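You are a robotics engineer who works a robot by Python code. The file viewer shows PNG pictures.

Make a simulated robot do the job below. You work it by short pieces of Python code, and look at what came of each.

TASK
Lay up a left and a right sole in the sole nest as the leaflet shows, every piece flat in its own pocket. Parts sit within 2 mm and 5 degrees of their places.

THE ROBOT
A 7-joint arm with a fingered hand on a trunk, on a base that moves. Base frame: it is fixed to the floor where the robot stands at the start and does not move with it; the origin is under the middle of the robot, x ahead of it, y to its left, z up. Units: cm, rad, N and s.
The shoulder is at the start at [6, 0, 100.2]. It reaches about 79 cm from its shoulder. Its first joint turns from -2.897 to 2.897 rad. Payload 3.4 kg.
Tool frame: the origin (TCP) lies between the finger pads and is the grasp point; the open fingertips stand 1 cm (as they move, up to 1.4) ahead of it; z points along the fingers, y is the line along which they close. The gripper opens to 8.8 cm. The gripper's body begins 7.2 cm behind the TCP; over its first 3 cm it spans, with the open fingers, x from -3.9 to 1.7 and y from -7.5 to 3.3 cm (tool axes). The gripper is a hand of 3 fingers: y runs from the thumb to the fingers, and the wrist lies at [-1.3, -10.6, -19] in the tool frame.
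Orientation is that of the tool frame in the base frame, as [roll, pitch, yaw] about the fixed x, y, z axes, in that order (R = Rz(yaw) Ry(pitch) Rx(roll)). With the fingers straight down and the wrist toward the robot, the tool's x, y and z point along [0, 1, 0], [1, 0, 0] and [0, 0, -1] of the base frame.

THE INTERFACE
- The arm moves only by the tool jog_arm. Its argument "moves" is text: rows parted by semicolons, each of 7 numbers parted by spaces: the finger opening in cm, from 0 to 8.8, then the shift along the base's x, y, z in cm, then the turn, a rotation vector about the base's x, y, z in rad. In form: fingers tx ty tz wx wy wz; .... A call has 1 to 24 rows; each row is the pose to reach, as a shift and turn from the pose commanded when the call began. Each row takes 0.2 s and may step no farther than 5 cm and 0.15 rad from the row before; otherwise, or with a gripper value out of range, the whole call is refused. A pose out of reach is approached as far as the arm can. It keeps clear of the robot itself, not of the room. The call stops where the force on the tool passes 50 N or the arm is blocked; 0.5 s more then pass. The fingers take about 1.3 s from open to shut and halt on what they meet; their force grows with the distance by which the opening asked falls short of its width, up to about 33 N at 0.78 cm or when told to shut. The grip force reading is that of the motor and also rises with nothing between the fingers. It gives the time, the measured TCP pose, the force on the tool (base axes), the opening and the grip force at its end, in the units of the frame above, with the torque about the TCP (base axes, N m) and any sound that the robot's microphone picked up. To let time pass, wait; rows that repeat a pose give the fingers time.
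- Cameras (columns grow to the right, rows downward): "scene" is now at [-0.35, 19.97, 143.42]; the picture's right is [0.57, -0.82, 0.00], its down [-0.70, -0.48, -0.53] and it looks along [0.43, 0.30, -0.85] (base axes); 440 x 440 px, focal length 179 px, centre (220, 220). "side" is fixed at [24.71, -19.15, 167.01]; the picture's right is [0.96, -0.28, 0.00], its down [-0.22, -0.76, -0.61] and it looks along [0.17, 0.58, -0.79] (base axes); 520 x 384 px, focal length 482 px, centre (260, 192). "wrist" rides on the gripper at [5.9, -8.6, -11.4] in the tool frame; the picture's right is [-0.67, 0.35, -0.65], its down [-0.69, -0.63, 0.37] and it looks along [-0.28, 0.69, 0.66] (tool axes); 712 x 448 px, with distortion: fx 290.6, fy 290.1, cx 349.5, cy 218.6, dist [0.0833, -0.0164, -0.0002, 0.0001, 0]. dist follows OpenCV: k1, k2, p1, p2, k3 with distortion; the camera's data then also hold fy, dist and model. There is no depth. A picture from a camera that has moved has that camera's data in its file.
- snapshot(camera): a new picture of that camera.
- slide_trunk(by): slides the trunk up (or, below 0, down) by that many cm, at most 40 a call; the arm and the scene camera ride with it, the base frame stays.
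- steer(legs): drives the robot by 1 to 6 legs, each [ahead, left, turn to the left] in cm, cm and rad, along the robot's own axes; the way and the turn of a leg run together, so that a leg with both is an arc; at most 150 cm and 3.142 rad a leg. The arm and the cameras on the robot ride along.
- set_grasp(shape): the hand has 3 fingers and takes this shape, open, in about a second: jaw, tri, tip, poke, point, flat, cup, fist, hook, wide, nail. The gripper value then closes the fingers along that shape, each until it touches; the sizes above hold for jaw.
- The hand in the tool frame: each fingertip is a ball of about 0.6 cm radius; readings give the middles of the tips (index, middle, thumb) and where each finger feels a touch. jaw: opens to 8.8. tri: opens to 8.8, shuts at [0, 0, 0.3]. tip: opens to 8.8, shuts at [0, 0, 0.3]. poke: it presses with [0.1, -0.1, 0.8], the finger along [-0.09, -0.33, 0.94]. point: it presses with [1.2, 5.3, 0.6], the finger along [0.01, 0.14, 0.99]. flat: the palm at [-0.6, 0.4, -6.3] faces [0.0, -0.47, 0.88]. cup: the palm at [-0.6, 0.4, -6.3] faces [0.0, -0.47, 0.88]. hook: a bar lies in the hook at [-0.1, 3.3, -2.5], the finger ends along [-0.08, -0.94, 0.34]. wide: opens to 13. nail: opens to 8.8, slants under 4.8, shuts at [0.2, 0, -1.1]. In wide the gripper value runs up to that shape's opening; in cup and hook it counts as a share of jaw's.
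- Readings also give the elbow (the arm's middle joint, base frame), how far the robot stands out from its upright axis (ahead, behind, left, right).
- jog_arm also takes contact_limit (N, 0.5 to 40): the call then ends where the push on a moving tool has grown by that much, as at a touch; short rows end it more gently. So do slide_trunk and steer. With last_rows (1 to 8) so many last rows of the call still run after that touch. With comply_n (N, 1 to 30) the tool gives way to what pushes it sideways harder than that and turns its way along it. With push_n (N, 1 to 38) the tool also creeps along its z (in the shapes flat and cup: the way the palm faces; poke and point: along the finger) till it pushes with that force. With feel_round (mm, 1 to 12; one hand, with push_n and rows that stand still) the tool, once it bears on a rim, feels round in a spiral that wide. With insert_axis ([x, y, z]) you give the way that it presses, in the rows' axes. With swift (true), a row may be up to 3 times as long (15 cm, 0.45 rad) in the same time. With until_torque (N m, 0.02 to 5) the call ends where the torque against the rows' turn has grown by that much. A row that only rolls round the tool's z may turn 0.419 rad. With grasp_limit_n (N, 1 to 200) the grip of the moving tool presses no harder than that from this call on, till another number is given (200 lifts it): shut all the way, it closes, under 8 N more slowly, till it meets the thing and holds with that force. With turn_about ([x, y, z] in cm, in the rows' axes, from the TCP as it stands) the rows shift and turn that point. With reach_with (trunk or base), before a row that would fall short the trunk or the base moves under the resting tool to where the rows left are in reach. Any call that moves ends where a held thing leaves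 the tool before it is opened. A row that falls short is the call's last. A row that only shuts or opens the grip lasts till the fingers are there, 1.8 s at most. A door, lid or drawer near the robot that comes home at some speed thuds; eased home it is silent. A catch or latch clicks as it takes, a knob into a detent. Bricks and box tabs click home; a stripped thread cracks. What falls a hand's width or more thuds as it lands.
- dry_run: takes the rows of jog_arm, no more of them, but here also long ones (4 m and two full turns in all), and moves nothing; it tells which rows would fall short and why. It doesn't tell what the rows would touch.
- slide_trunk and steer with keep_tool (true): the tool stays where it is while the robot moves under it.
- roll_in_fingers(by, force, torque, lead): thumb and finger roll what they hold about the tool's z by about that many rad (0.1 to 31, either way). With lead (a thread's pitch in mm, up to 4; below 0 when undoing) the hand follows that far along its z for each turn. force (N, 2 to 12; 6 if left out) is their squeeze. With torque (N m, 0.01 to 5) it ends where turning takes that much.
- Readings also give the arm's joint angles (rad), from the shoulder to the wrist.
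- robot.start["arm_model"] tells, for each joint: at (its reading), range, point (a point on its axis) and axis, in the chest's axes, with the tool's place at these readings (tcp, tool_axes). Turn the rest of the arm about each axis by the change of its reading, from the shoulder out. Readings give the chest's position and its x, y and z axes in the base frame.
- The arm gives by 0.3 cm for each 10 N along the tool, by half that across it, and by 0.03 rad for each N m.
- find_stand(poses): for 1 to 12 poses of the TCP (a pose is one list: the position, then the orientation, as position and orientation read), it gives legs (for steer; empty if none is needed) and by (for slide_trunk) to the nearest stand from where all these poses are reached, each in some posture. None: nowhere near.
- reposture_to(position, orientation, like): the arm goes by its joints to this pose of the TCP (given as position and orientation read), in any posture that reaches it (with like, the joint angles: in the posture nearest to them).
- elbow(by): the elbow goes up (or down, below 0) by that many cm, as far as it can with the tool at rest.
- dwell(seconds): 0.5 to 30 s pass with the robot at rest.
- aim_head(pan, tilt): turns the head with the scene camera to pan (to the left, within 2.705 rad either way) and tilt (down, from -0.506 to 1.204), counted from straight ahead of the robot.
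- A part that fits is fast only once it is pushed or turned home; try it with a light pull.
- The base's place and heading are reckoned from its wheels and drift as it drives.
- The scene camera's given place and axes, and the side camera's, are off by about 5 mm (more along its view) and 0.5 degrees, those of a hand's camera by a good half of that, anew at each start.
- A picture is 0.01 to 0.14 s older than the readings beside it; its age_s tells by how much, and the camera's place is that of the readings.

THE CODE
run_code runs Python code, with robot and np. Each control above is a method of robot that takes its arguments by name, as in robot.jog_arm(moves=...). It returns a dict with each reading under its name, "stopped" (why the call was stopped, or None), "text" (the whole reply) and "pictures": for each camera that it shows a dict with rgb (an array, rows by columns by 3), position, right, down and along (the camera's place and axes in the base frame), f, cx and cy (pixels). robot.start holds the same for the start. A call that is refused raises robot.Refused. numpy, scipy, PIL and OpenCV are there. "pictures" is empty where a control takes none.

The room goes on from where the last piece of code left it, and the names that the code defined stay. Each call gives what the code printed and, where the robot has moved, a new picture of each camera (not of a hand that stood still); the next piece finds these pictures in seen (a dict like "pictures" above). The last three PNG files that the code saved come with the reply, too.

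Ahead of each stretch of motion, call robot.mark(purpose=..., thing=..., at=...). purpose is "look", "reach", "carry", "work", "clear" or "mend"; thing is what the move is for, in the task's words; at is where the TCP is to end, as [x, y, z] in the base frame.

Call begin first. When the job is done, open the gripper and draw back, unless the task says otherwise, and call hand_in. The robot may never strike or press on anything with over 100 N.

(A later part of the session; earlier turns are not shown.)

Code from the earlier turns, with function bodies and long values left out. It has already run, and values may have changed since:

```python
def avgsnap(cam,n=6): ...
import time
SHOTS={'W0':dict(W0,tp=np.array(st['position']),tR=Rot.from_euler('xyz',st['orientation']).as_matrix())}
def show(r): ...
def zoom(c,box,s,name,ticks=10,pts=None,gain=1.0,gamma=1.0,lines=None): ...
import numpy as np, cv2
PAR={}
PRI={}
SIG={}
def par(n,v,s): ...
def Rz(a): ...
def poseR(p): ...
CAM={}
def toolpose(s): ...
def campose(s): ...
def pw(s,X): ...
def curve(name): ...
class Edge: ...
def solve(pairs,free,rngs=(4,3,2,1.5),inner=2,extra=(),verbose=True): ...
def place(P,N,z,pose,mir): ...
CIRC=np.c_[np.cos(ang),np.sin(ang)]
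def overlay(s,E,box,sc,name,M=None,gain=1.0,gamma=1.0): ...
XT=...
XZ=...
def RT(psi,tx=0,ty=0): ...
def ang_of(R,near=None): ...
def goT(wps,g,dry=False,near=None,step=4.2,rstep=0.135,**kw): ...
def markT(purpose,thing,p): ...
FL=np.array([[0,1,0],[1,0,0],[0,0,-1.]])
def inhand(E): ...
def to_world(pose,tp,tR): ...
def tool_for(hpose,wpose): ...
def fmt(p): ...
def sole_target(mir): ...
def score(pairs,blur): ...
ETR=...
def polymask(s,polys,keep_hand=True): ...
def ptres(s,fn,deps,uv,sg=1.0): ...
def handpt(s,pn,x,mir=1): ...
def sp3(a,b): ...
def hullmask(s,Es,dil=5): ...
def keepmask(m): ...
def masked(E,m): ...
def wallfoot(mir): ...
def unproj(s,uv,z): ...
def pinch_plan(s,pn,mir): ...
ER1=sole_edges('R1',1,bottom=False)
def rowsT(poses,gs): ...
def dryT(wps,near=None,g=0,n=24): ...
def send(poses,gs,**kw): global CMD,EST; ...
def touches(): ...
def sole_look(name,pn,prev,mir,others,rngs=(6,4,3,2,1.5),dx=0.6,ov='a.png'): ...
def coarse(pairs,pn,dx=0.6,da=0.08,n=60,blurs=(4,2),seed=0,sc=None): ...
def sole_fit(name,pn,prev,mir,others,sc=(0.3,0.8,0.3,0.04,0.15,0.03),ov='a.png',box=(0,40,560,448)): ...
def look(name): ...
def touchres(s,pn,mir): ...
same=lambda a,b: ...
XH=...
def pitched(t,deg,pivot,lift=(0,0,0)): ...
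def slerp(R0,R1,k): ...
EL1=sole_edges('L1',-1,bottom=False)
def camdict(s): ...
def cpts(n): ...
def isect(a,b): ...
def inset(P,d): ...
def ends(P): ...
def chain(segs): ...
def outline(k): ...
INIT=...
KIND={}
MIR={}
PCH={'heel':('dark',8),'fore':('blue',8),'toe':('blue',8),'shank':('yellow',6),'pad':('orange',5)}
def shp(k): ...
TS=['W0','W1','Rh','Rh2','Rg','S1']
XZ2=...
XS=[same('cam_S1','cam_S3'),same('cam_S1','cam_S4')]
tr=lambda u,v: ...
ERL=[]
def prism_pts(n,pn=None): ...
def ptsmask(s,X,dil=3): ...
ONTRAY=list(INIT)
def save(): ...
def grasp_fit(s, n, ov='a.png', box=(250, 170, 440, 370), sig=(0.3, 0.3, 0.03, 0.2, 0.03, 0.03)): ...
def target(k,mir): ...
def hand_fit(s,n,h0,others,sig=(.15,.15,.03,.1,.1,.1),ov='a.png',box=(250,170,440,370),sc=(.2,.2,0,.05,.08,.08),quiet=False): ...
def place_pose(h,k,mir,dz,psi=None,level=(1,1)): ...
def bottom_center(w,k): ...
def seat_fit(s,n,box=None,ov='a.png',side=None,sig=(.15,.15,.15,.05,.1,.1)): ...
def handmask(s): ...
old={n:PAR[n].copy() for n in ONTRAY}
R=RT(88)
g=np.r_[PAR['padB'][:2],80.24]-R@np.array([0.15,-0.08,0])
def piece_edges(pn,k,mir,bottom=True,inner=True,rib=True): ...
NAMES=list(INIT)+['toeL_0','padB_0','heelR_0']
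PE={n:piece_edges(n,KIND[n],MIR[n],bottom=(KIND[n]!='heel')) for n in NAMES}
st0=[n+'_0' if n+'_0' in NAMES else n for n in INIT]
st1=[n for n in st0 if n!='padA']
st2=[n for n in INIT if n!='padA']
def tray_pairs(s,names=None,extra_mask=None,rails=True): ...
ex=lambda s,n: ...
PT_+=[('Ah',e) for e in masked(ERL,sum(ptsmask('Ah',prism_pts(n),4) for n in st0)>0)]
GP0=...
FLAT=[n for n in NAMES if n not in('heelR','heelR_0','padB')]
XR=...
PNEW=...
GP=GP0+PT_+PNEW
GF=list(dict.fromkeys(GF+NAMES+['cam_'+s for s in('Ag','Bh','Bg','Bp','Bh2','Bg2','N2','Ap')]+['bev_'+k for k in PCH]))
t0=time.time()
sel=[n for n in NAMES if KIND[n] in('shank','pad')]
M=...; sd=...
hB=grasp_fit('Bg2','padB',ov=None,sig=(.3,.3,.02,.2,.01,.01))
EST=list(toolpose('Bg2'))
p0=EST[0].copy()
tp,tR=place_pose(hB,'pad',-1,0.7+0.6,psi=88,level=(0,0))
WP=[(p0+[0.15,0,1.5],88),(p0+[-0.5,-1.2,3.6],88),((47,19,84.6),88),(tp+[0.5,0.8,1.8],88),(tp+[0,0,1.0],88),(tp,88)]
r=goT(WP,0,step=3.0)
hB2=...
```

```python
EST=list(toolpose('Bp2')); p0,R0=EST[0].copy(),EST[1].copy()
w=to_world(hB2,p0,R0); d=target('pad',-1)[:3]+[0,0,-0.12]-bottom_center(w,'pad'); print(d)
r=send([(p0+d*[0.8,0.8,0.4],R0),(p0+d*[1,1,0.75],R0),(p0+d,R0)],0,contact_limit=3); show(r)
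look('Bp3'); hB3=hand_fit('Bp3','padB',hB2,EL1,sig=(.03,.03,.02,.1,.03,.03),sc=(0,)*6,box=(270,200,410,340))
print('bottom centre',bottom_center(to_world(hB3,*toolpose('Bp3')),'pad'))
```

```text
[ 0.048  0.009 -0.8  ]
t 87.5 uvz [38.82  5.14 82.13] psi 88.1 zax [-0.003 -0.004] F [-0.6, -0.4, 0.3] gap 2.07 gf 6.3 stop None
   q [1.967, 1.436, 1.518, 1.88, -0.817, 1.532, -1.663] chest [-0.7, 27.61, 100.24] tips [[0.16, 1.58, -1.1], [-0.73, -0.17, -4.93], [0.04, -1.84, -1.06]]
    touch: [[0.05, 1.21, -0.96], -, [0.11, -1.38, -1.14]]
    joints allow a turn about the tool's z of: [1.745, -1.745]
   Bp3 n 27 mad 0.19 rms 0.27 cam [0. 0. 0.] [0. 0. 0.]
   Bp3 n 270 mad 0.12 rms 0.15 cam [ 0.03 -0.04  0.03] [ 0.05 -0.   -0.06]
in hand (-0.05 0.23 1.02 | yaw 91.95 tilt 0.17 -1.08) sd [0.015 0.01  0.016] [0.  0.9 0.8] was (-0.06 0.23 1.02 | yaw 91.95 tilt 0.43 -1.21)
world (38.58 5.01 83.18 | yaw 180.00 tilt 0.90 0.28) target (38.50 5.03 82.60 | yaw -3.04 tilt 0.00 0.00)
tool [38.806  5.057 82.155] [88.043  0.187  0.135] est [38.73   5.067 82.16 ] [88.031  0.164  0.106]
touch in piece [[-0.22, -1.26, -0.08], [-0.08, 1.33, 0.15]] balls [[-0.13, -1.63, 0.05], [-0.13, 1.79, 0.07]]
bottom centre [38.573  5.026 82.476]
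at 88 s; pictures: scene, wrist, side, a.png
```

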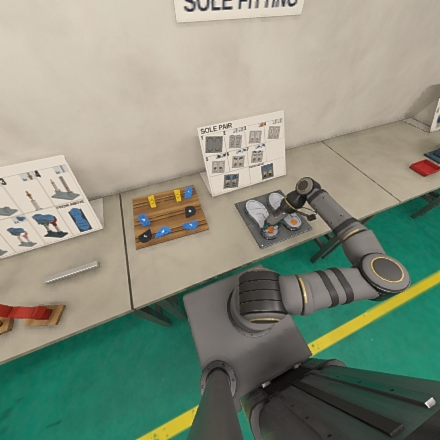

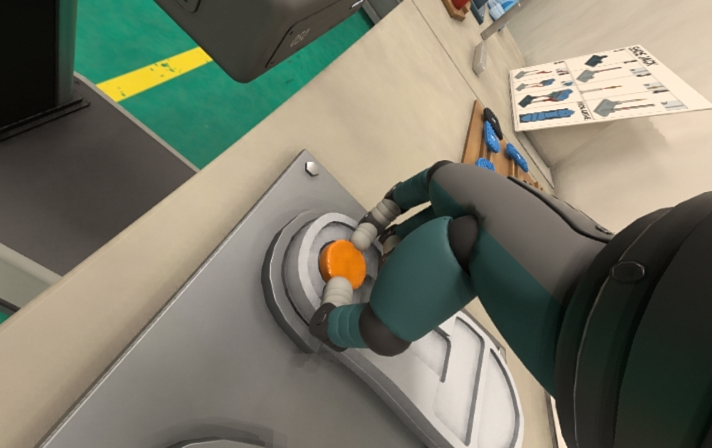

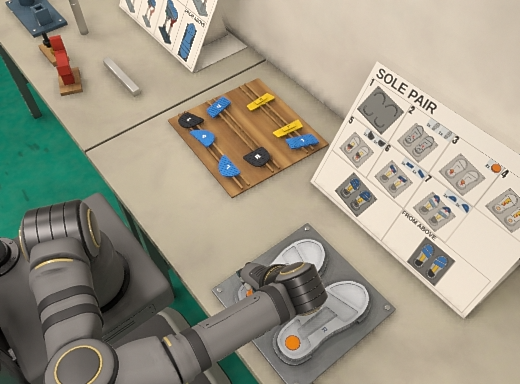

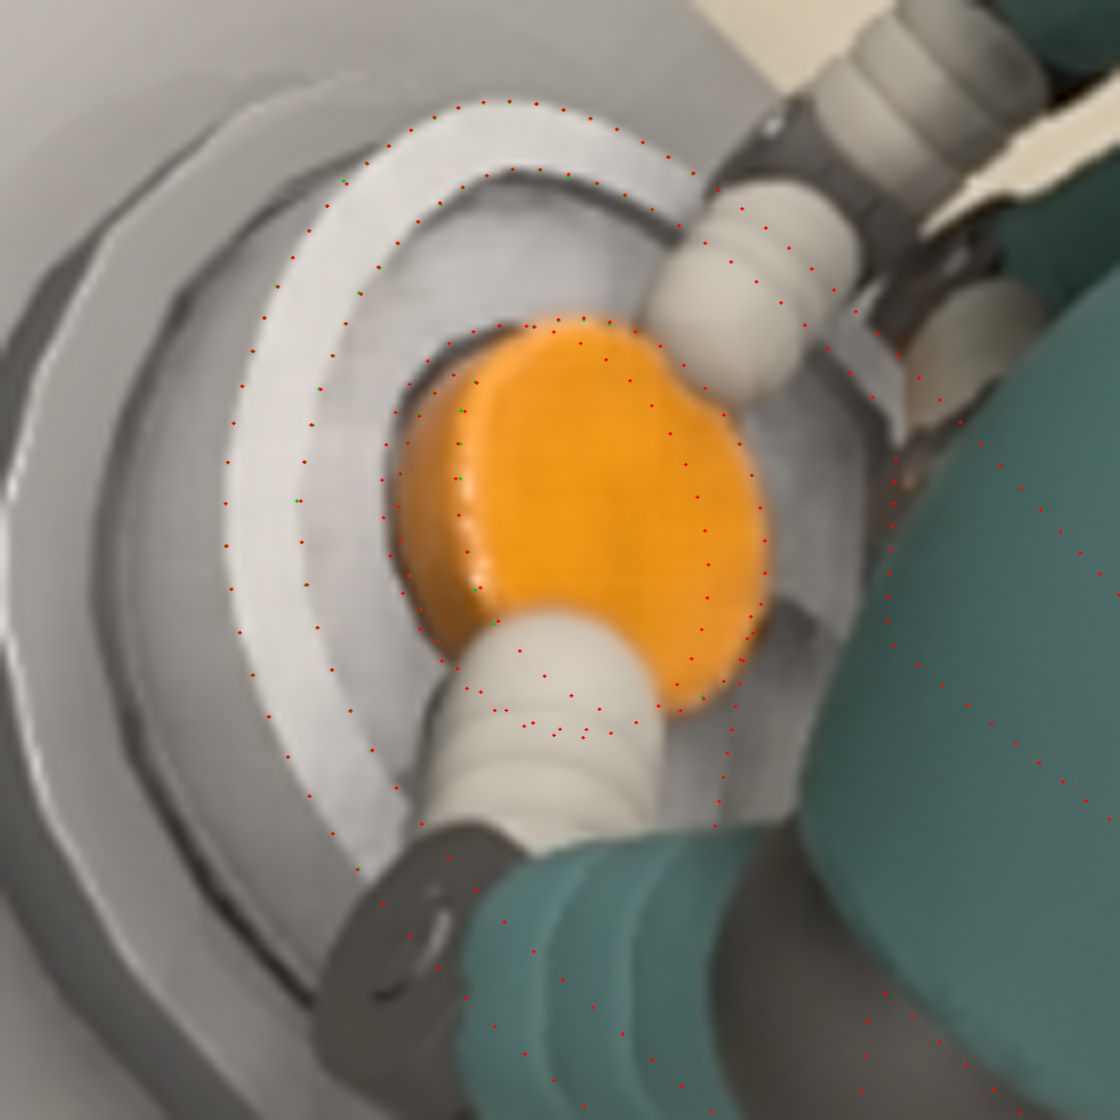

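```python
EST=list(toolpose('Bp3')); p0,R0=EST[0].copy(),EST[1].copy()
markT('clear','second orange heel pad',p0+[0,0,2.5])
r=send([(p0,R0),(p0+[0,0,0.1],R0)],[2.9,2.9]); show(r)
def rib_grasp(n):
    x,y,a,b,h,an=PAR['rib']; P=PAR[n]; c=P[:3]+poseR(P)@np.array([x,y*MIR[n],0]); psi=np.degrees(P[3]+an*MIR[n]); R=RT(psi)
    return c+[0,0,0.66]-R@np.array([0.13,-0.07,-1.06]),psi
g,psi=rib_grasp('shankL'); print(g,psi)
WP=[(p0+[0.2,0.2,2.3],87),((52,17,86),50),(g+[-2,-1.5,3.6],psi+5),(g+[0,0,2.6],psi),(g+[0,0,1.5],psi)]
if dryT(WP+[(g,psi),(g+[0,0,3],psi),((44.5,5,85),0),((44.5,5,82),0)]):
    markT('reach','left shank',g)
    r=goT(WP,lambda i,n:2.9 if i<1 else 4.6)
    look('SLh'); M,sd=solve(tray_pairs('SLh'),['cam_SLh'],rngs=(4,3,2,1.5))
    print('tool',toolpose('SLh')[0],ang_of(toolpose('SLh')[1]),'est',EST[0])
    overlay('SLh',PE['shankL']+PE['foreL'],(230,170,430,380),5,'a.png',M,gamma=0.8)
    SHOTS['S9']=avgsnap('side',8); zoom(SHOTS['S9'],(225,230,380,375),8,'b.png',ticks=0);
```

```text
t 88.9 uvz [38.79  5.17 82.17] psi 88.1 zax [-0.003 -0.004] F [0.5, 0.3, 2.5] gap 3.08 gf 0.0 stop None
   q [1.969, 1.435, 1.518, 1.881, -0.815, 1.531, -1.663] chest [-0.7, 27.61, 100.24] tips [[0.23, 2.02, -1.13], [-0.73, -0.17, -4.93], [0.04, -2.19, -1.22]]
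    touch: [[0.3, 2.33, -0.6], -, [0.16, -2.6, -0.58]]
    joints allow a turn about the tool's z of: [1.745, -1.745]
[72.768 35.111 81.141] -6.6917564687240105
26 24 every row is in reach
t 92.9 uvz [72.6  35.09 82.48] psi -6.5 zax [0.001 0.002] F [-0.4, 0.0, -0.4] gap 4.48 gf 0.1 stop None
   q [0.202, 0.81, 0.548, 1.473, -1.175, 0.543, 1.126] chest [-0.6, 27.55, 100.2] tips [[-0.04, 2.88, -1.08], [-0.66, -0.31, -4.05], [0.12, -3.02, -1.05]]
    joints allow a turn about the tool's z of: [1.222, -1.571]
   SLh n 436 mad 0.24 rms 0.44 cam [-0.02  0.07  0.09] [0.1  0.07 0.12]
tool [72.587 35.049 82.654] [-6.48   0.063  0.163] est [72.768 35.111 82.641]
at 93 s; pictures: scene, wrist, side, a.png, b.png
```

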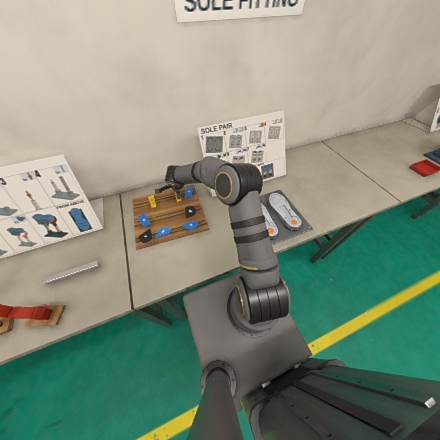

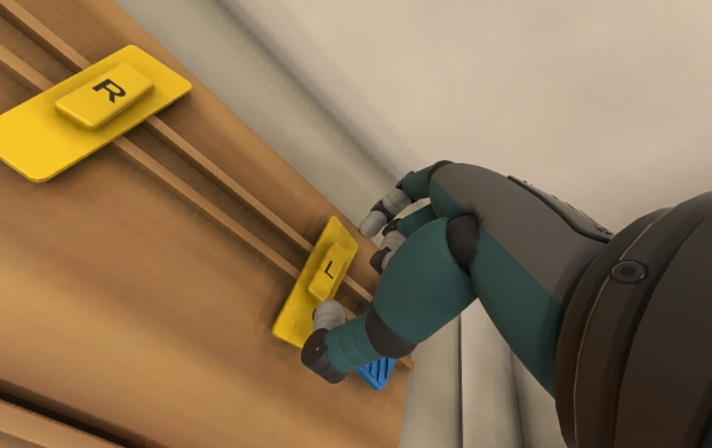

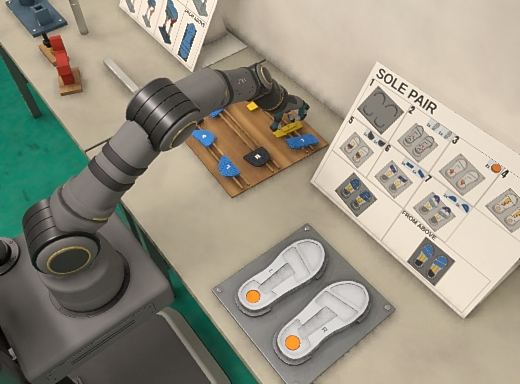

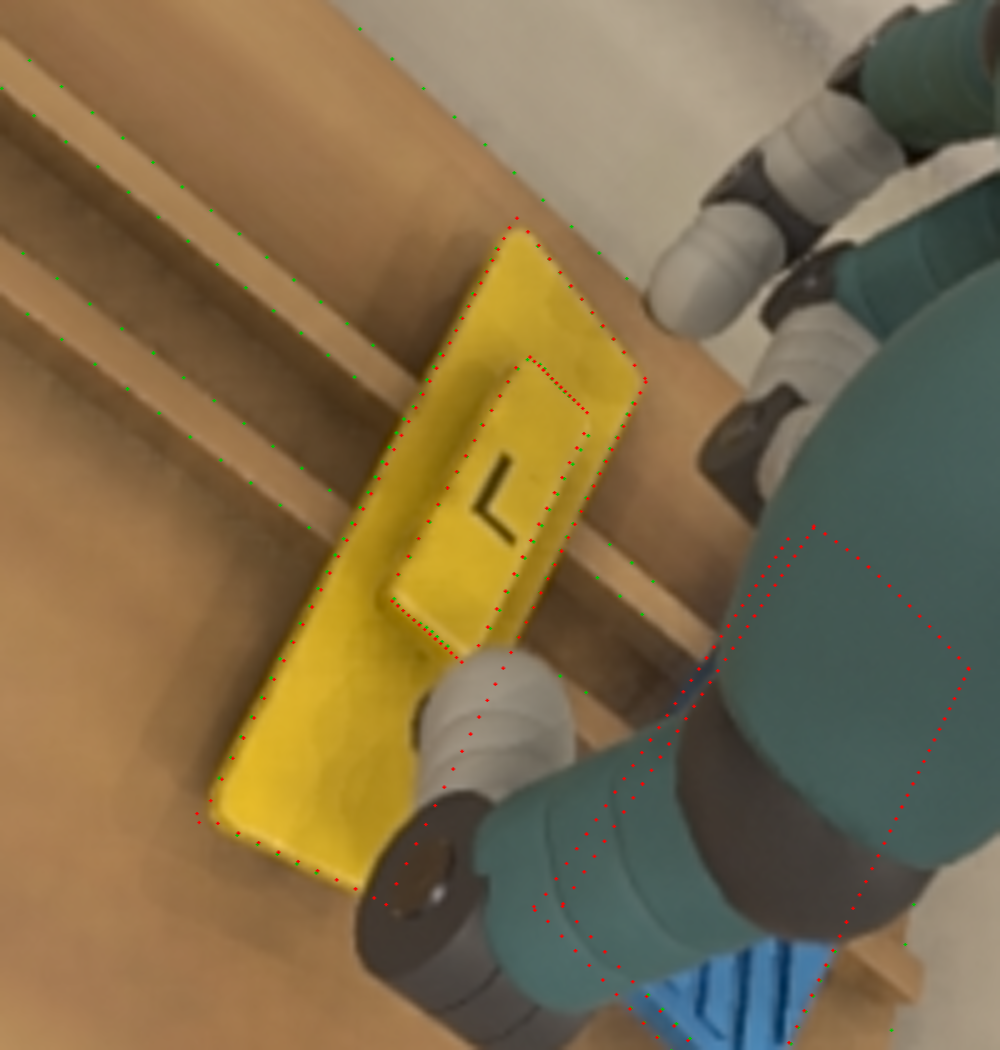

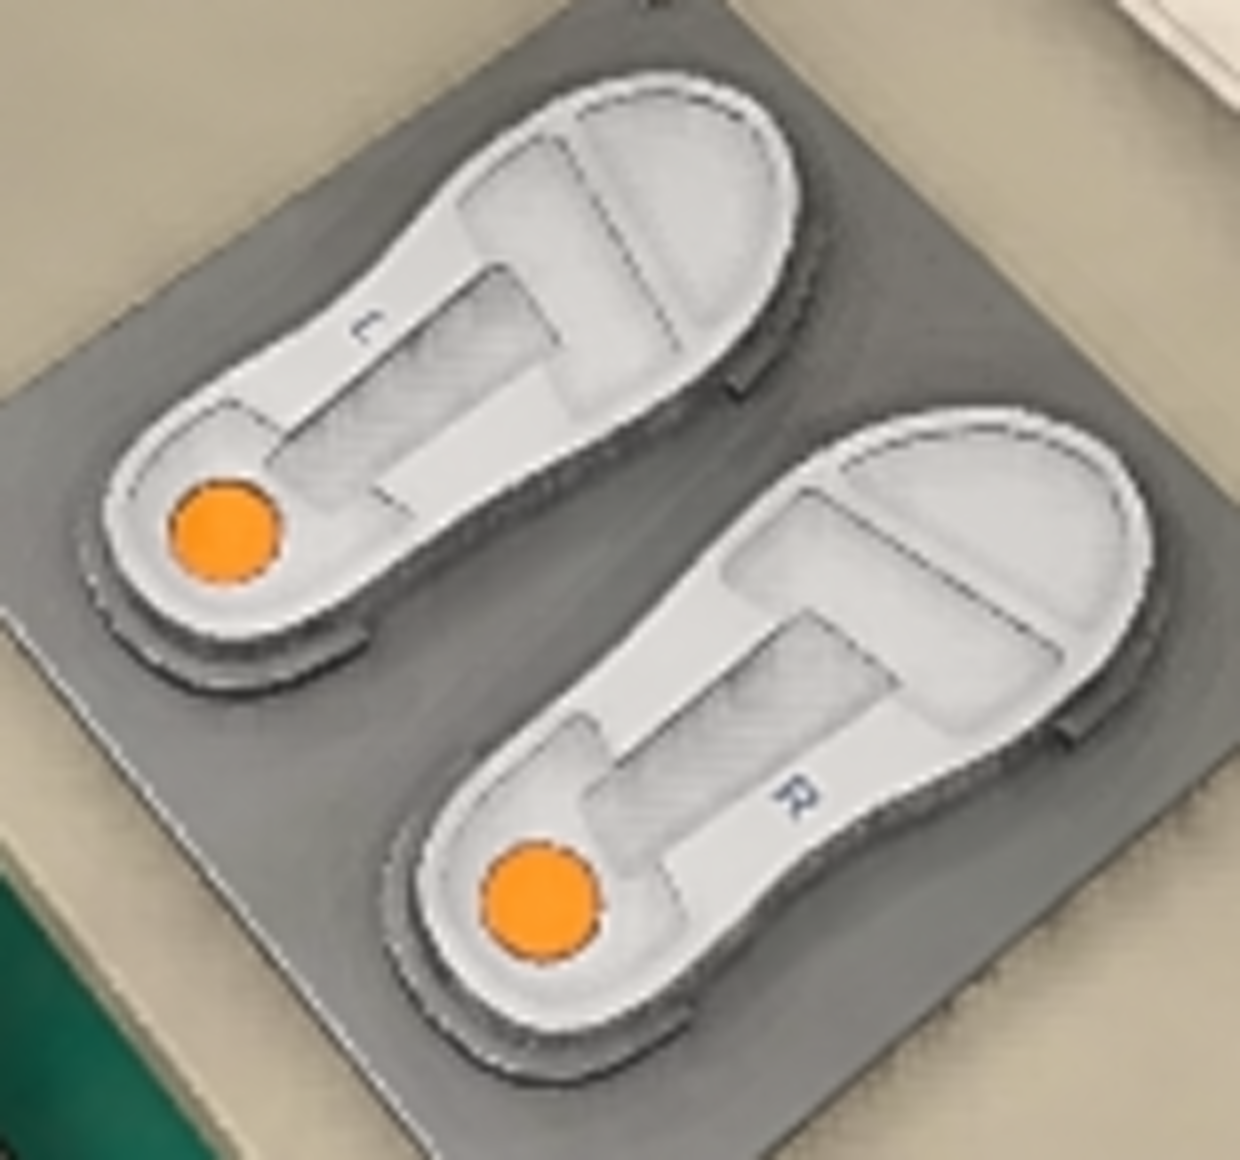

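```python
import inspect
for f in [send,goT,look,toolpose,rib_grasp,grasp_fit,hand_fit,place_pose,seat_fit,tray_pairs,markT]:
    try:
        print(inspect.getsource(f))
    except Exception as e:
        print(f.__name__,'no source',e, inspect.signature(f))
print(ONTRAY)
print(rib_grasp('shankL'), toolpose('SLh'))
```

```text
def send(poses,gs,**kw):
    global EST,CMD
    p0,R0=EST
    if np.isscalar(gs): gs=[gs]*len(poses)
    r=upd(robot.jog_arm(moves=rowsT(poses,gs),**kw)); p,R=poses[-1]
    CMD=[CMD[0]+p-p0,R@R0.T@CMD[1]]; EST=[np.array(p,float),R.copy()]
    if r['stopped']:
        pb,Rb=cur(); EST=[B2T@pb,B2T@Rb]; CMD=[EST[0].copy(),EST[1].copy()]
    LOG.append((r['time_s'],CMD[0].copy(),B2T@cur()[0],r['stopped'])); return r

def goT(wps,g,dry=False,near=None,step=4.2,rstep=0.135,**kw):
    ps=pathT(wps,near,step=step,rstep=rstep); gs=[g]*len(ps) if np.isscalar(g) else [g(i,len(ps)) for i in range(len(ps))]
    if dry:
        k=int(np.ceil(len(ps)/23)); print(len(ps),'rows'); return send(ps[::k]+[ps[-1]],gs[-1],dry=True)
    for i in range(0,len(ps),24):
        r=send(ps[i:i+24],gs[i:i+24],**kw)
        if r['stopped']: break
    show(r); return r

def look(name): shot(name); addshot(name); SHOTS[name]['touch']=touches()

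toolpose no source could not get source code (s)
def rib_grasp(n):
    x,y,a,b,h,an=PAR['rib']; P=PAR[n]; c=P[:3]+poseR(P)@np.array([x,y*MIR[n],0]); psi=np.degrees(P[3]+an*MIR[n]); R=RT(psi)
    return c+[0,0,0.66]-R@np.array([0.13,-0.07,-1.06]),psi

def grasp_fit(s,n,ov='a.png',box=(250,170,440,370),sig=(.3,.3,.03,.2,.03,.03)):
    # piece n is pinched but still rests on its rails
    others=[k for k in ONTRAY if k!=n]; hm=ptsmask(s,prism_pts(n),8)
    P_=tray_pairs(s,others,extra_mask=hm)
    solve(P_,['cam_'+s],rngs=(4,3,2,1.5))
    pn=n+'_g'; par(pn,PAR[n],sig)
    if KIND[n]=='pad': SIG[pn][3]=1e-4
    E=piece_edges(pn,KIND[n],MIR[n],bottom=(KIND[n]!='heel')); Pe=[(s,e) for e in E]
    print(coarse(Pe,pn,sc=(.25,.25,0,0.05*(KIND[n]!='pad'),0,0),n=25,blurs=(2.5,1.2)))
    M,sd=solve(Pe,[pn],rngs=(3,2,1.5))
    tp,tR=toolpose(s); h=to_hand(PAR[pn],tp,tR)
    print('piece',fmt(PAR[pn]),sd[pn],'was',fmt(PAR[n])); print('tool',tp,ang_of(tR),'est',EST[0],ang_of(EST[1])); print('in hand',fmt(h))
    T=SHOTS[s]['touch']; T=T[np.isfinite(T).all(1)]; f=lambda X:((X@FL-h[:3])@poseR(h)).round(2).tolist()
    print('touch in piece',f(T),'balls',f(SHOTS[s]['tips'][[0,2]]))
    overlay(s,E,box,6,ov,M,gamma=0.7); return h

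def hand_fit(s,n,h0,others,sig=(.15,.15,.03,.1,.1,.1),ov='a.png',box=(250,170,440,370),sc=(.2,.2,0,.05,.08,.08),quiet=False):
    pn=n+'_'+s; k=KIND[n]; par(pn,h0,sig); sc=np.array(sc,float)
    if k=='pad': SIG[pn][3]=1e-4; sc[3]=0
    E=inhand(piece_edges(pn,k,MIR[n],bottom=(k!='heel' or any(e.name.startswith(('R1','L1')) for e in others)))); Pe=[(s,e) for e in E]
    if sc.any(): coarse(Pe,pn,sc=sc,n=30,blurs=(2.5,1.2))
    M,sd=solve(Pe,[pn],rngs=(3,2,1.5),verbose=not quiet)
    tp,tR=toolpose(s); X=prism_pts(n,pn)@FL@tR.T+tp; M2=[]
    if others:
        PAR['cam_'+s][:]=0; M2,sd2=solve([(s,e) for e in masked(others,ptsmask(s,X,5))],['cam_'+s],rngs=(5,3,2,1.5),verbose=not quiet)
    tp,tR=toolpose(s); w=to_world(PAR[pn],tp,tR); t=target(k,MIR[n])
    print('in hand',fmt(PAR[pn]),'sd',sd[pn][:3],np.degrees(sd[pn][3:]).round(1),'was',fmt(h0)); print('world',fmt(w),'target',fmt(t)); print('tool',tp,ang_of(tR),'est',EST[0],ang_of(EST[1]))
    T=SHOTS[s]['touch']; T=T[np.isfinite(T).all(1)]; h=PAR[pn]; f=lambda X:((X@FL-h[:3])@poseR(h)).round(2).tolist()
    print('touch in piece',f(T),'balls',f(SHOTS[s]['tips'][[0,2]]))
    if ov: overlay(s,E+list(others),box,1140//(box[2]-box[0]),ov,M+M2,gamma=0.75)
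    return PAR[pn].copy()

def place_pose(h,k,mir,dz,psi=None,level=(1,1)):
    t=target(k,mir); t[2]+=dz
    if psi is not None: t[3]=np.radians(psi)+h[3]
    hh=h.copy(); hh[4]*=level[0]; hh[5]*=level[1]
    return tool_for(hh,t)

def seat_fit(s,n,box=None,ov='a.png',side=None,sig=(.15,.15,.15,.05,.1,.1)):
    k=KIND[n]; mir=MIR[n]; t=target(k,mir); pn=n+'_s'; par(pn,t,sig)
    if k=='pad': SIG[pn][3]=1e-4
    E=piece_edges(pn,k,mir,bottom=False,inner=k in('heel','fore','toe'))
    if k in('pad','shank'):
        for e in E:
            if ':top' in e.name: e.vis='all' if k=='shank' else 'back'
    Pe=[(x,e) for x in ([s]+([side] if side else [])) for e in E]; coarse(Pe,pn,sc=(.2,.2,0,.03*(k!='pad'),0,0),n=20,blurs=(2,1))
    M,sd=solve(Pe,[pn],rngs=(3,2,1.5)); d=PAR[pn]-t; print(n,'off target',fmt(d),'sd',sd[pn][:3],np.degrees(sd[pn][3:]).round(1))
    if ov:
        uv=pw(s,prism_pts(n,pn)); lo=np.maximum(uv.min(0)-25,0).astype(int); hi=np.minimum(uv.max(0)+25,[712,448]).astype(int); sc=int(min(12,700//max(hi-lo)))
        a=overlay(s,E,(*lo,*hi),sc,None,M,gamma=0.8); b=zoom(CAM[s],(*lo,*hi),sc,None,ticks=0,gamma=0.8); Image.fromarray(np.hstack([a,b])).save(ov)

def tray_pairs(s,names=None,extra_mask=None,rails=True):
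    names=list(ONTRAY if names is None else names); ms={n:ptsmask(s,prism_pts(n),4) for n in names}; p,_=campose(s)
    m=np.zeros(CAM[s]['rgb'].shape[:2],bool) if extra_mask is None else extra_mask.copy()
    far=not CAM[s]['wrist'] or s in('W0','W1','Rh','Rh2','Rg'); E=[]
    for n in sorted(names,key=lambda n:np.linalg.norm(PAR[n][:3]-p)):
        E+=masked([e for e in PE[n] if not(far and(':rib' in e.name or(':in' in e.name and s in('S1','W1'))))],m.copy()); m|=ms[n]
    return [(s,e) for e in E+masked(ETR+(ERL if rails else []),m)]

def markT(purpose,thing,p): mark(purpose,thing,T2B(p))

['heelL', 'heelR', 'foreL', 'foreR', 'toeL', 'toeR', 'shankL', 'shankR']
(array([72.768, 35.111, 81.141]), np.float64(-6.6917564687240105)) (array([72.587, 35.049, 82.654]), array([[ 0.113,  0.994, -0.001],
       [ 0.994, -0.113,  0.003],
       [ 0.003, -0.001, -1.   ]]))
at 93 s; pictures: none, as the robot has not moved
```

```python
print(PAR['rib'], fmt(PAR['shankL']))
s='SLh'
uv=pw(s,prism_pts('shankL')); print(uv.min(0),uv.max(0))
overlay(s,PE['shankL'],(250,120,470,370),4,'a.png',None,gamma=0.75)
print(SHOTS[s]['tips'])
g,psi=rib_grasp('shankL'); R=RT(psi)
P=PAR['shankL']
for t in SHOTS[s]['tips']:
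    print(((g+R@ (t@FL) -P[:3])@poseR(P)).round(2))
```

```text
[ 0.1   -0.031  1.786  0.587  0.545 -0.062] (72.61 35.24 81.54 | yaw -10.26 tilt -0.00 -0.00)
[268.376 214.167] [358.38  350.839]
[[-0.04  2.88 -1.08]
 [-0.66 -0.31 -4.05]
 [ 0.12 -3.02 -1.05]]
[-0.04  2.78 -1.48]
[-0.46 -0.44 -4.45]
[ 0.49 -3.1  -1.45]
at 93 s; pictures: a.png
```

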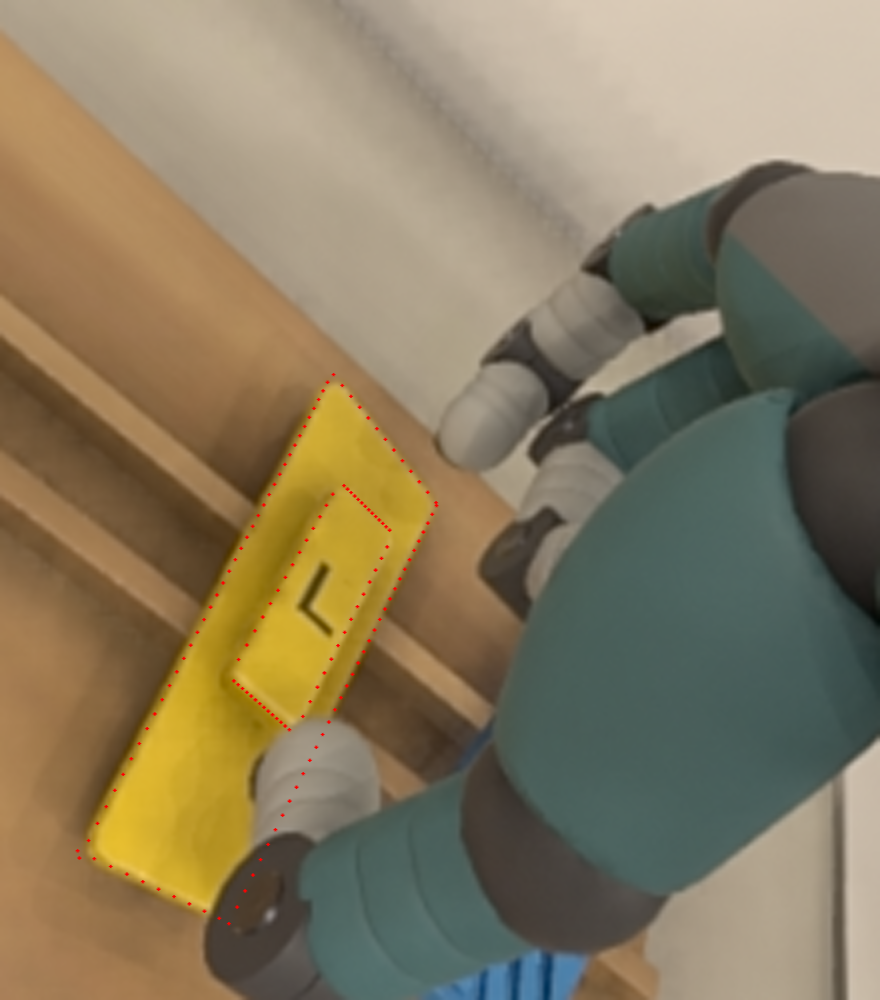

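```python
EST=list(toolpose('SLh'))
g,psi=rib_grasp('shankL'); R=RT(psi)
markT('reach','left shank',g)
r=send([(g+[0,0,.8],R),(g+[0,0,.25],R),(g,R),(g,R),(g,R),(g,R),(g,R)],[4.6]*4+[0]*3,grasp_limit_n=6)
show(r)
look('SLg'); hSL=grasp_fit('SLg','shankL',box=(250,150,440,370))
```

```text
t 94.9 uvz [72.77 35.21 81.14] psi -6.5 zax [0.001 0.002] F [0.9, 0.0, 0.7] gap 3.23 gf 6.6 stop None
   q [0.178, 0.841, 0.517, 1.461, -1.203, 0.52, 1.159] chest [-0.61, 27.55, 100.2] tips [[0.24, 2.11, -1.02], [-0.67, -0.35, -4.33], [0.05, -2.35, -1.23]]
    mean force: [0.24, -0.17, 0.88]
    touch: [[0.07, 1.8, -0.95], -, [-0.03, -1.86, -0.84]]
    joints allow a turn about the tool's z of: [1.222, -1.571]
   SLg n 307 mad 0.17 rms 0.49 cam [ 0.04  0.01 -0.02] [0.07 0.05 0.02]
[-56.3 -56.3 -55.8]
   SLg n 74 mad 0.33 rms 0.49 cam [ 0.04  0.01 -0.02] [0.07 0.05 0.02]
piece (72.52 35.30 81.57 | yaw -9.21 tilt -0.33 -0.11) [0.02  0.017 0.028 0.004 0.01  0.007] was (72.61 35.24 81.54 | yaw -10.26 tilt -0.00 -0.00)
tool [72.776 35.15  81.125] [-6.558  0.005  0.09 ] est [72.768 35.111 81.141] [-6.692  0.     0.   ]
in hand (-0.27 0.13 0.44 | yaw -2.65 tilt -0.41 -0.16)
touch in piece [[2.07, 0.04, 0.5], [-1.58, -0.23, 0.4]] balls [[2.37, 0.22, 0.57], [-2.07, -0.18, 0.79]]
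at 95 s; pictures: scene, wrist, side, a.png
```

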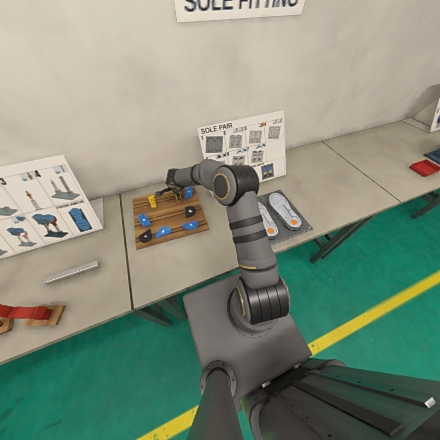

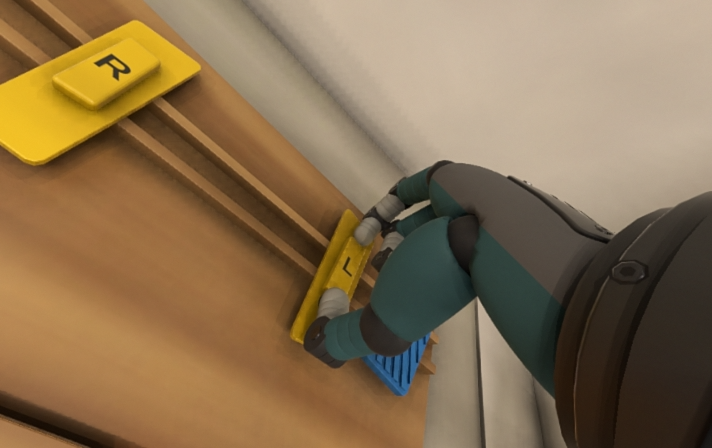

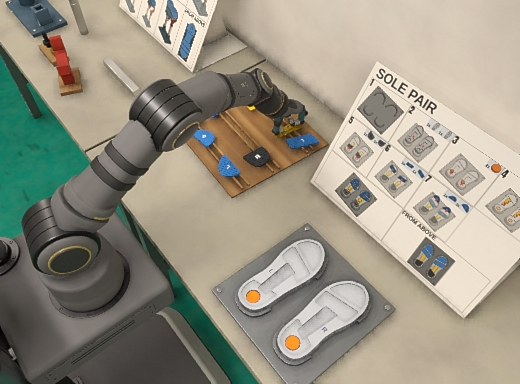

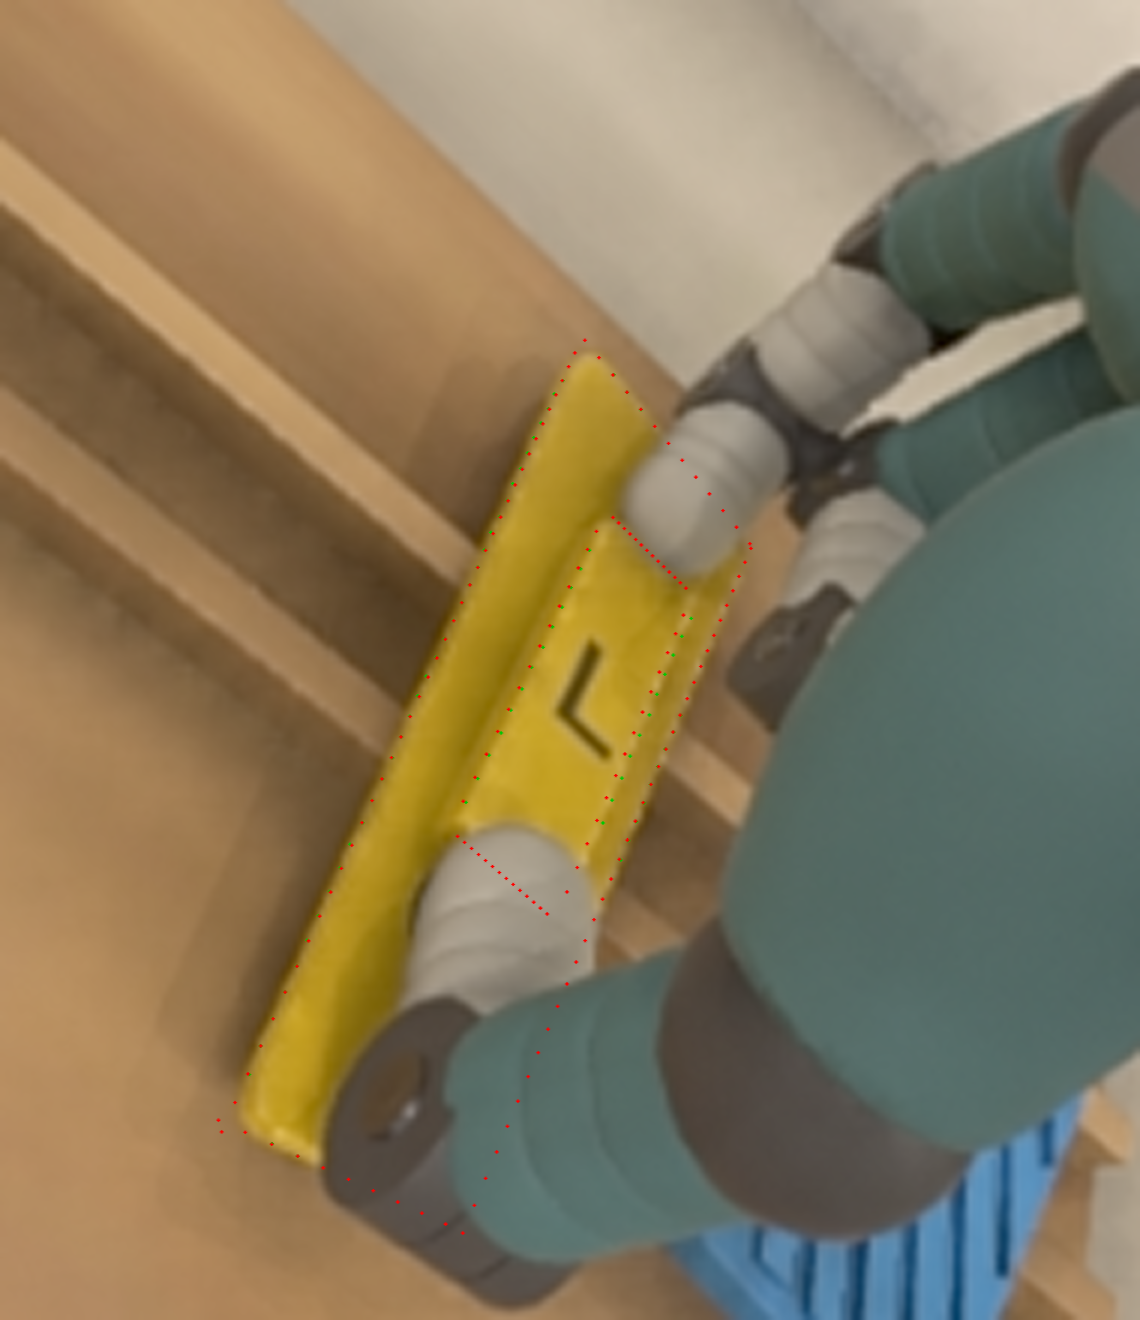

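```python
EST=list(toolpose('SLg')); p0,R0=EST[0].copy(),EST[1].copy()
ONTRAY.remove('shankL')
tp,tR=place_pose(hSL,'shank',-1,0.9); print(tp,ang_of(tR))
markT('carry','left shank',tp)
r=send([(p0+[0,0,.5],R0),(p0+[0,0,1.3],R0)],0); show(r)
look('SLl'); h2=hand_fit('SLl','shankL',hSL,[],box=(250,150,440,370))
```

```text
[44.661  4.884 83.062] [-0.39   0.156  0.405]
t 95.7 uvz [72.92 35.22 82.25] psi -6.7 zax [0.001 0.002] F [-0.2, -0.5, -0.1] gap 3.08 gf 5.7 stop None
   q [0.19, 0.826, 0.538, 1.454, -1.173, 0.543, 1.124] chest [-0.61, 27.55, 100.2] tips [[0.11, 2.13, -1.15], [-0.74, -0.22, -4.88], [0.17, -2.29, -1.05]]
    touch: [[-0.08, 1.72, -0.67], -, [-0.23, -1.88, -0.63]]
    joints allow a turn about the tool's z of: [1.222, -1.571]
   SLl n 75 mad 0.31 rms 0.60 cam [0. 0. 0.] [0. 0. 0.]
in hand (-0.37 0.14 0.45 | yaw -4.17 tilt -5.37 2.06) sd [0.073 0.016 0.028] [1.  0.7 2.5] was (-0.27 0.13 0.44 | yaw -2.65 tilt -0.41 -0.16)
world (72.55 35.35 82.77 | yaw -10.79 tilt -5.03 2.62) target (44.39 5.01 82.61 | yaw -3.04 tilt 0.00 0.00)
tool [72.9   35.169 82.311] [-6.623 -0.032  0.069] est [72.776 35.15  82.425] [-6.558  0.005  0.09 ]
touch in piece [[2.09, -0.09, 0.27], [-1.48, -0.49, 0.09]] balls [[2.47, 0.08, 0.78], [-1.93, -0.16, 0.53]]
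at 96 s; pictures: scene, wrist, side, a.png
```

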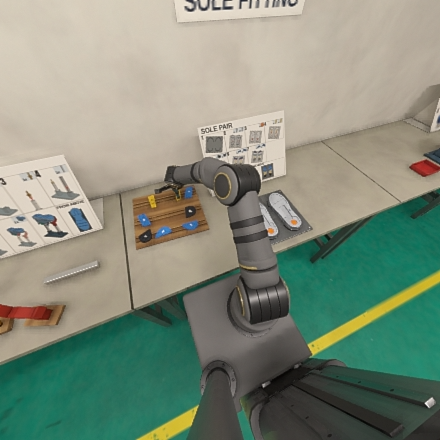

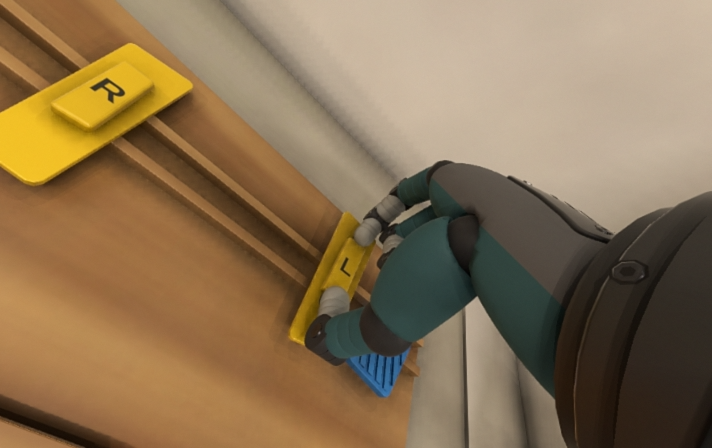

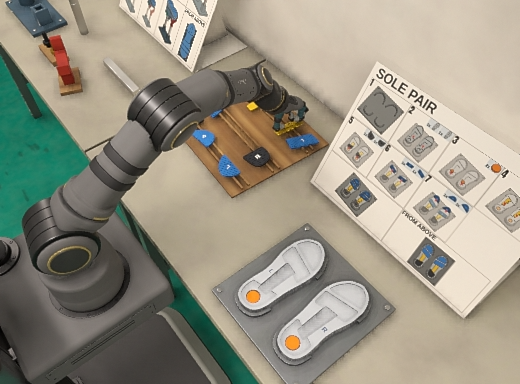

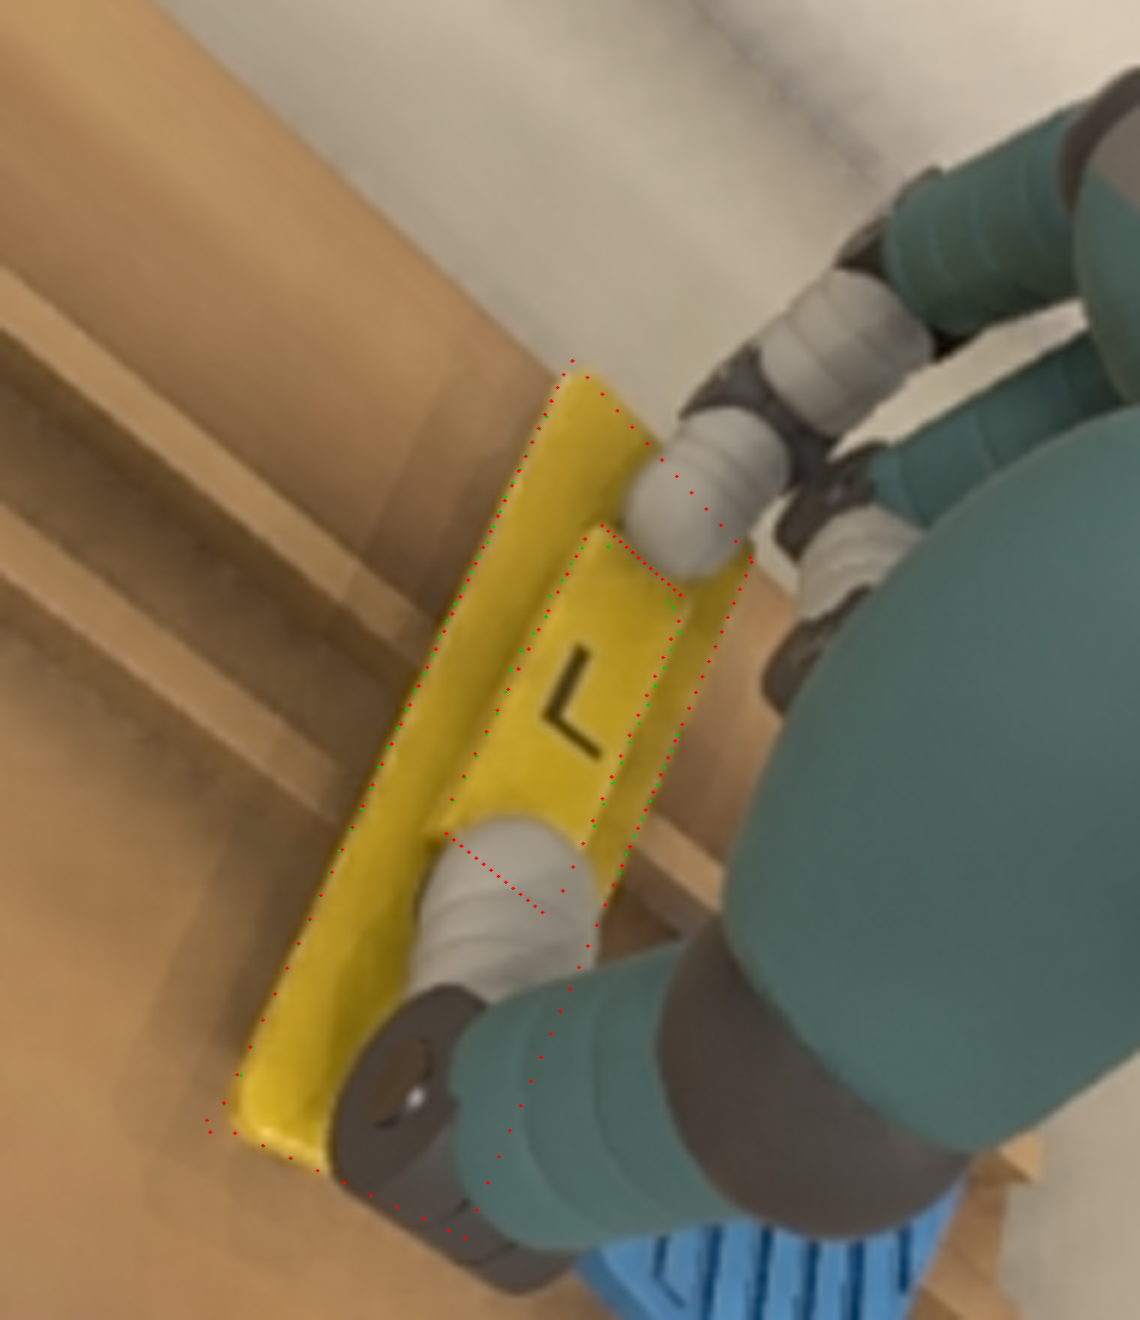

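```python
EST=list(toolpose('SLl')); p0=EST[0].copy()
tp,tR=place_pose(h2,'shank',-1,1.3,level=(0.5,0)); a=ang_of(tR); print(tp,a)
WP=[(p0+[-1.0,-1.0,2.2],-6.0),(np.array([tp[0]+3,tp[1]+3.2,85.6]),a[0],a[1],a[2]),(tp+[0,0,1.2],a[0],a[1],a[2]),(tp,a[0],a[1],a[2])]
dryT(WP)
```

```text
[44.766  4.897 83.445] [1.131 0.    2.685]
12 12 every row is in reach
at 96 s; pictures: scene, wrist, side
```

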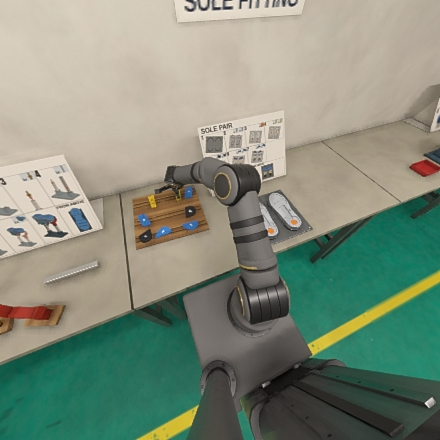

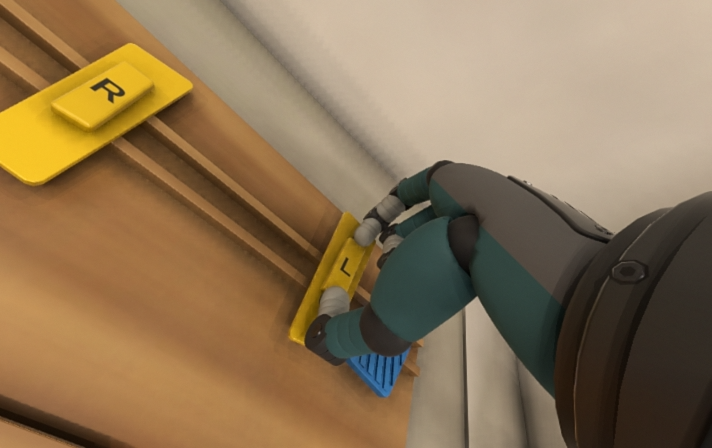

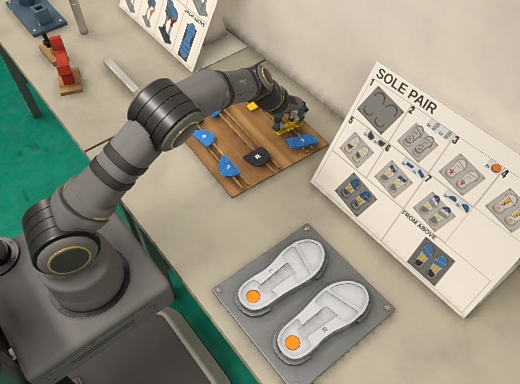

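```python
markT('carry','left shank',tp)
r=goT(WP,0,step=3.6)
look('SLp'); h3=hand_fit('SLp','shankL',h2,EL1,box=(230,150,440,390))
```

```text
t 99.8 uvz [44.87  4.99 83.52] psi 0.9 zax [0.006 0.045] F [-0.3, -0.7, -0.7] gap 3.05 gf 6.2 stop None
   q [2.203, 0.887, 1.45, 2.307, -0.888, 0.414, -0.209] chest [-0.61, 27.5, 100.11] tips [[0.11, 2.13, -1.15], [-0.74, -0.22, -4.88], [0.17, -2.29, -1.05]]
    touch: [[-0.32, 1.84, -0.53], -, [-0.36, -1.87, -0.53]]
    joints allow a turn about the tool's z of: [0.524, -3.142]
   SLp n 79 mad 0.16 rms 0.23 cam [0. 0. 0.] [0. 0. 0.]
   SLp n 271 mad 0.15 rms 0.15 cam [-0.01  0.01  0.04] [-0.01 -0.14 -0.24]
in hand (-0.37 0.05 0.43 | yaw -4.32 tilt -12.64 2.92) sd [0.019 0.013 0.025] [0.1 0.7 0.3] was (-0.37 0.14 0.45 | yaw -4.17 tilt -5.37 2.06)
world (44.54 4.94 83.99 | yaw -3.64 tilt -10.10 2.35) target (44.39 5.01 82.61 | yaw -3.04 tilt 0.00 0.00)
tool [44.911  4.916 83.561] [ 0.67  -0.455  2.568] est [44.766  4.897 83.445] [1.131 0.    2.685]
touch in piece [[2.22, -0.23, 0.13], [-1.47, -0.53, -0.07]] balls [[2.46, 0.07, 0.84], [-1.95, -0.16, 0.53]]
at 100 s; pictures: scene, wrist, side, a.png
```

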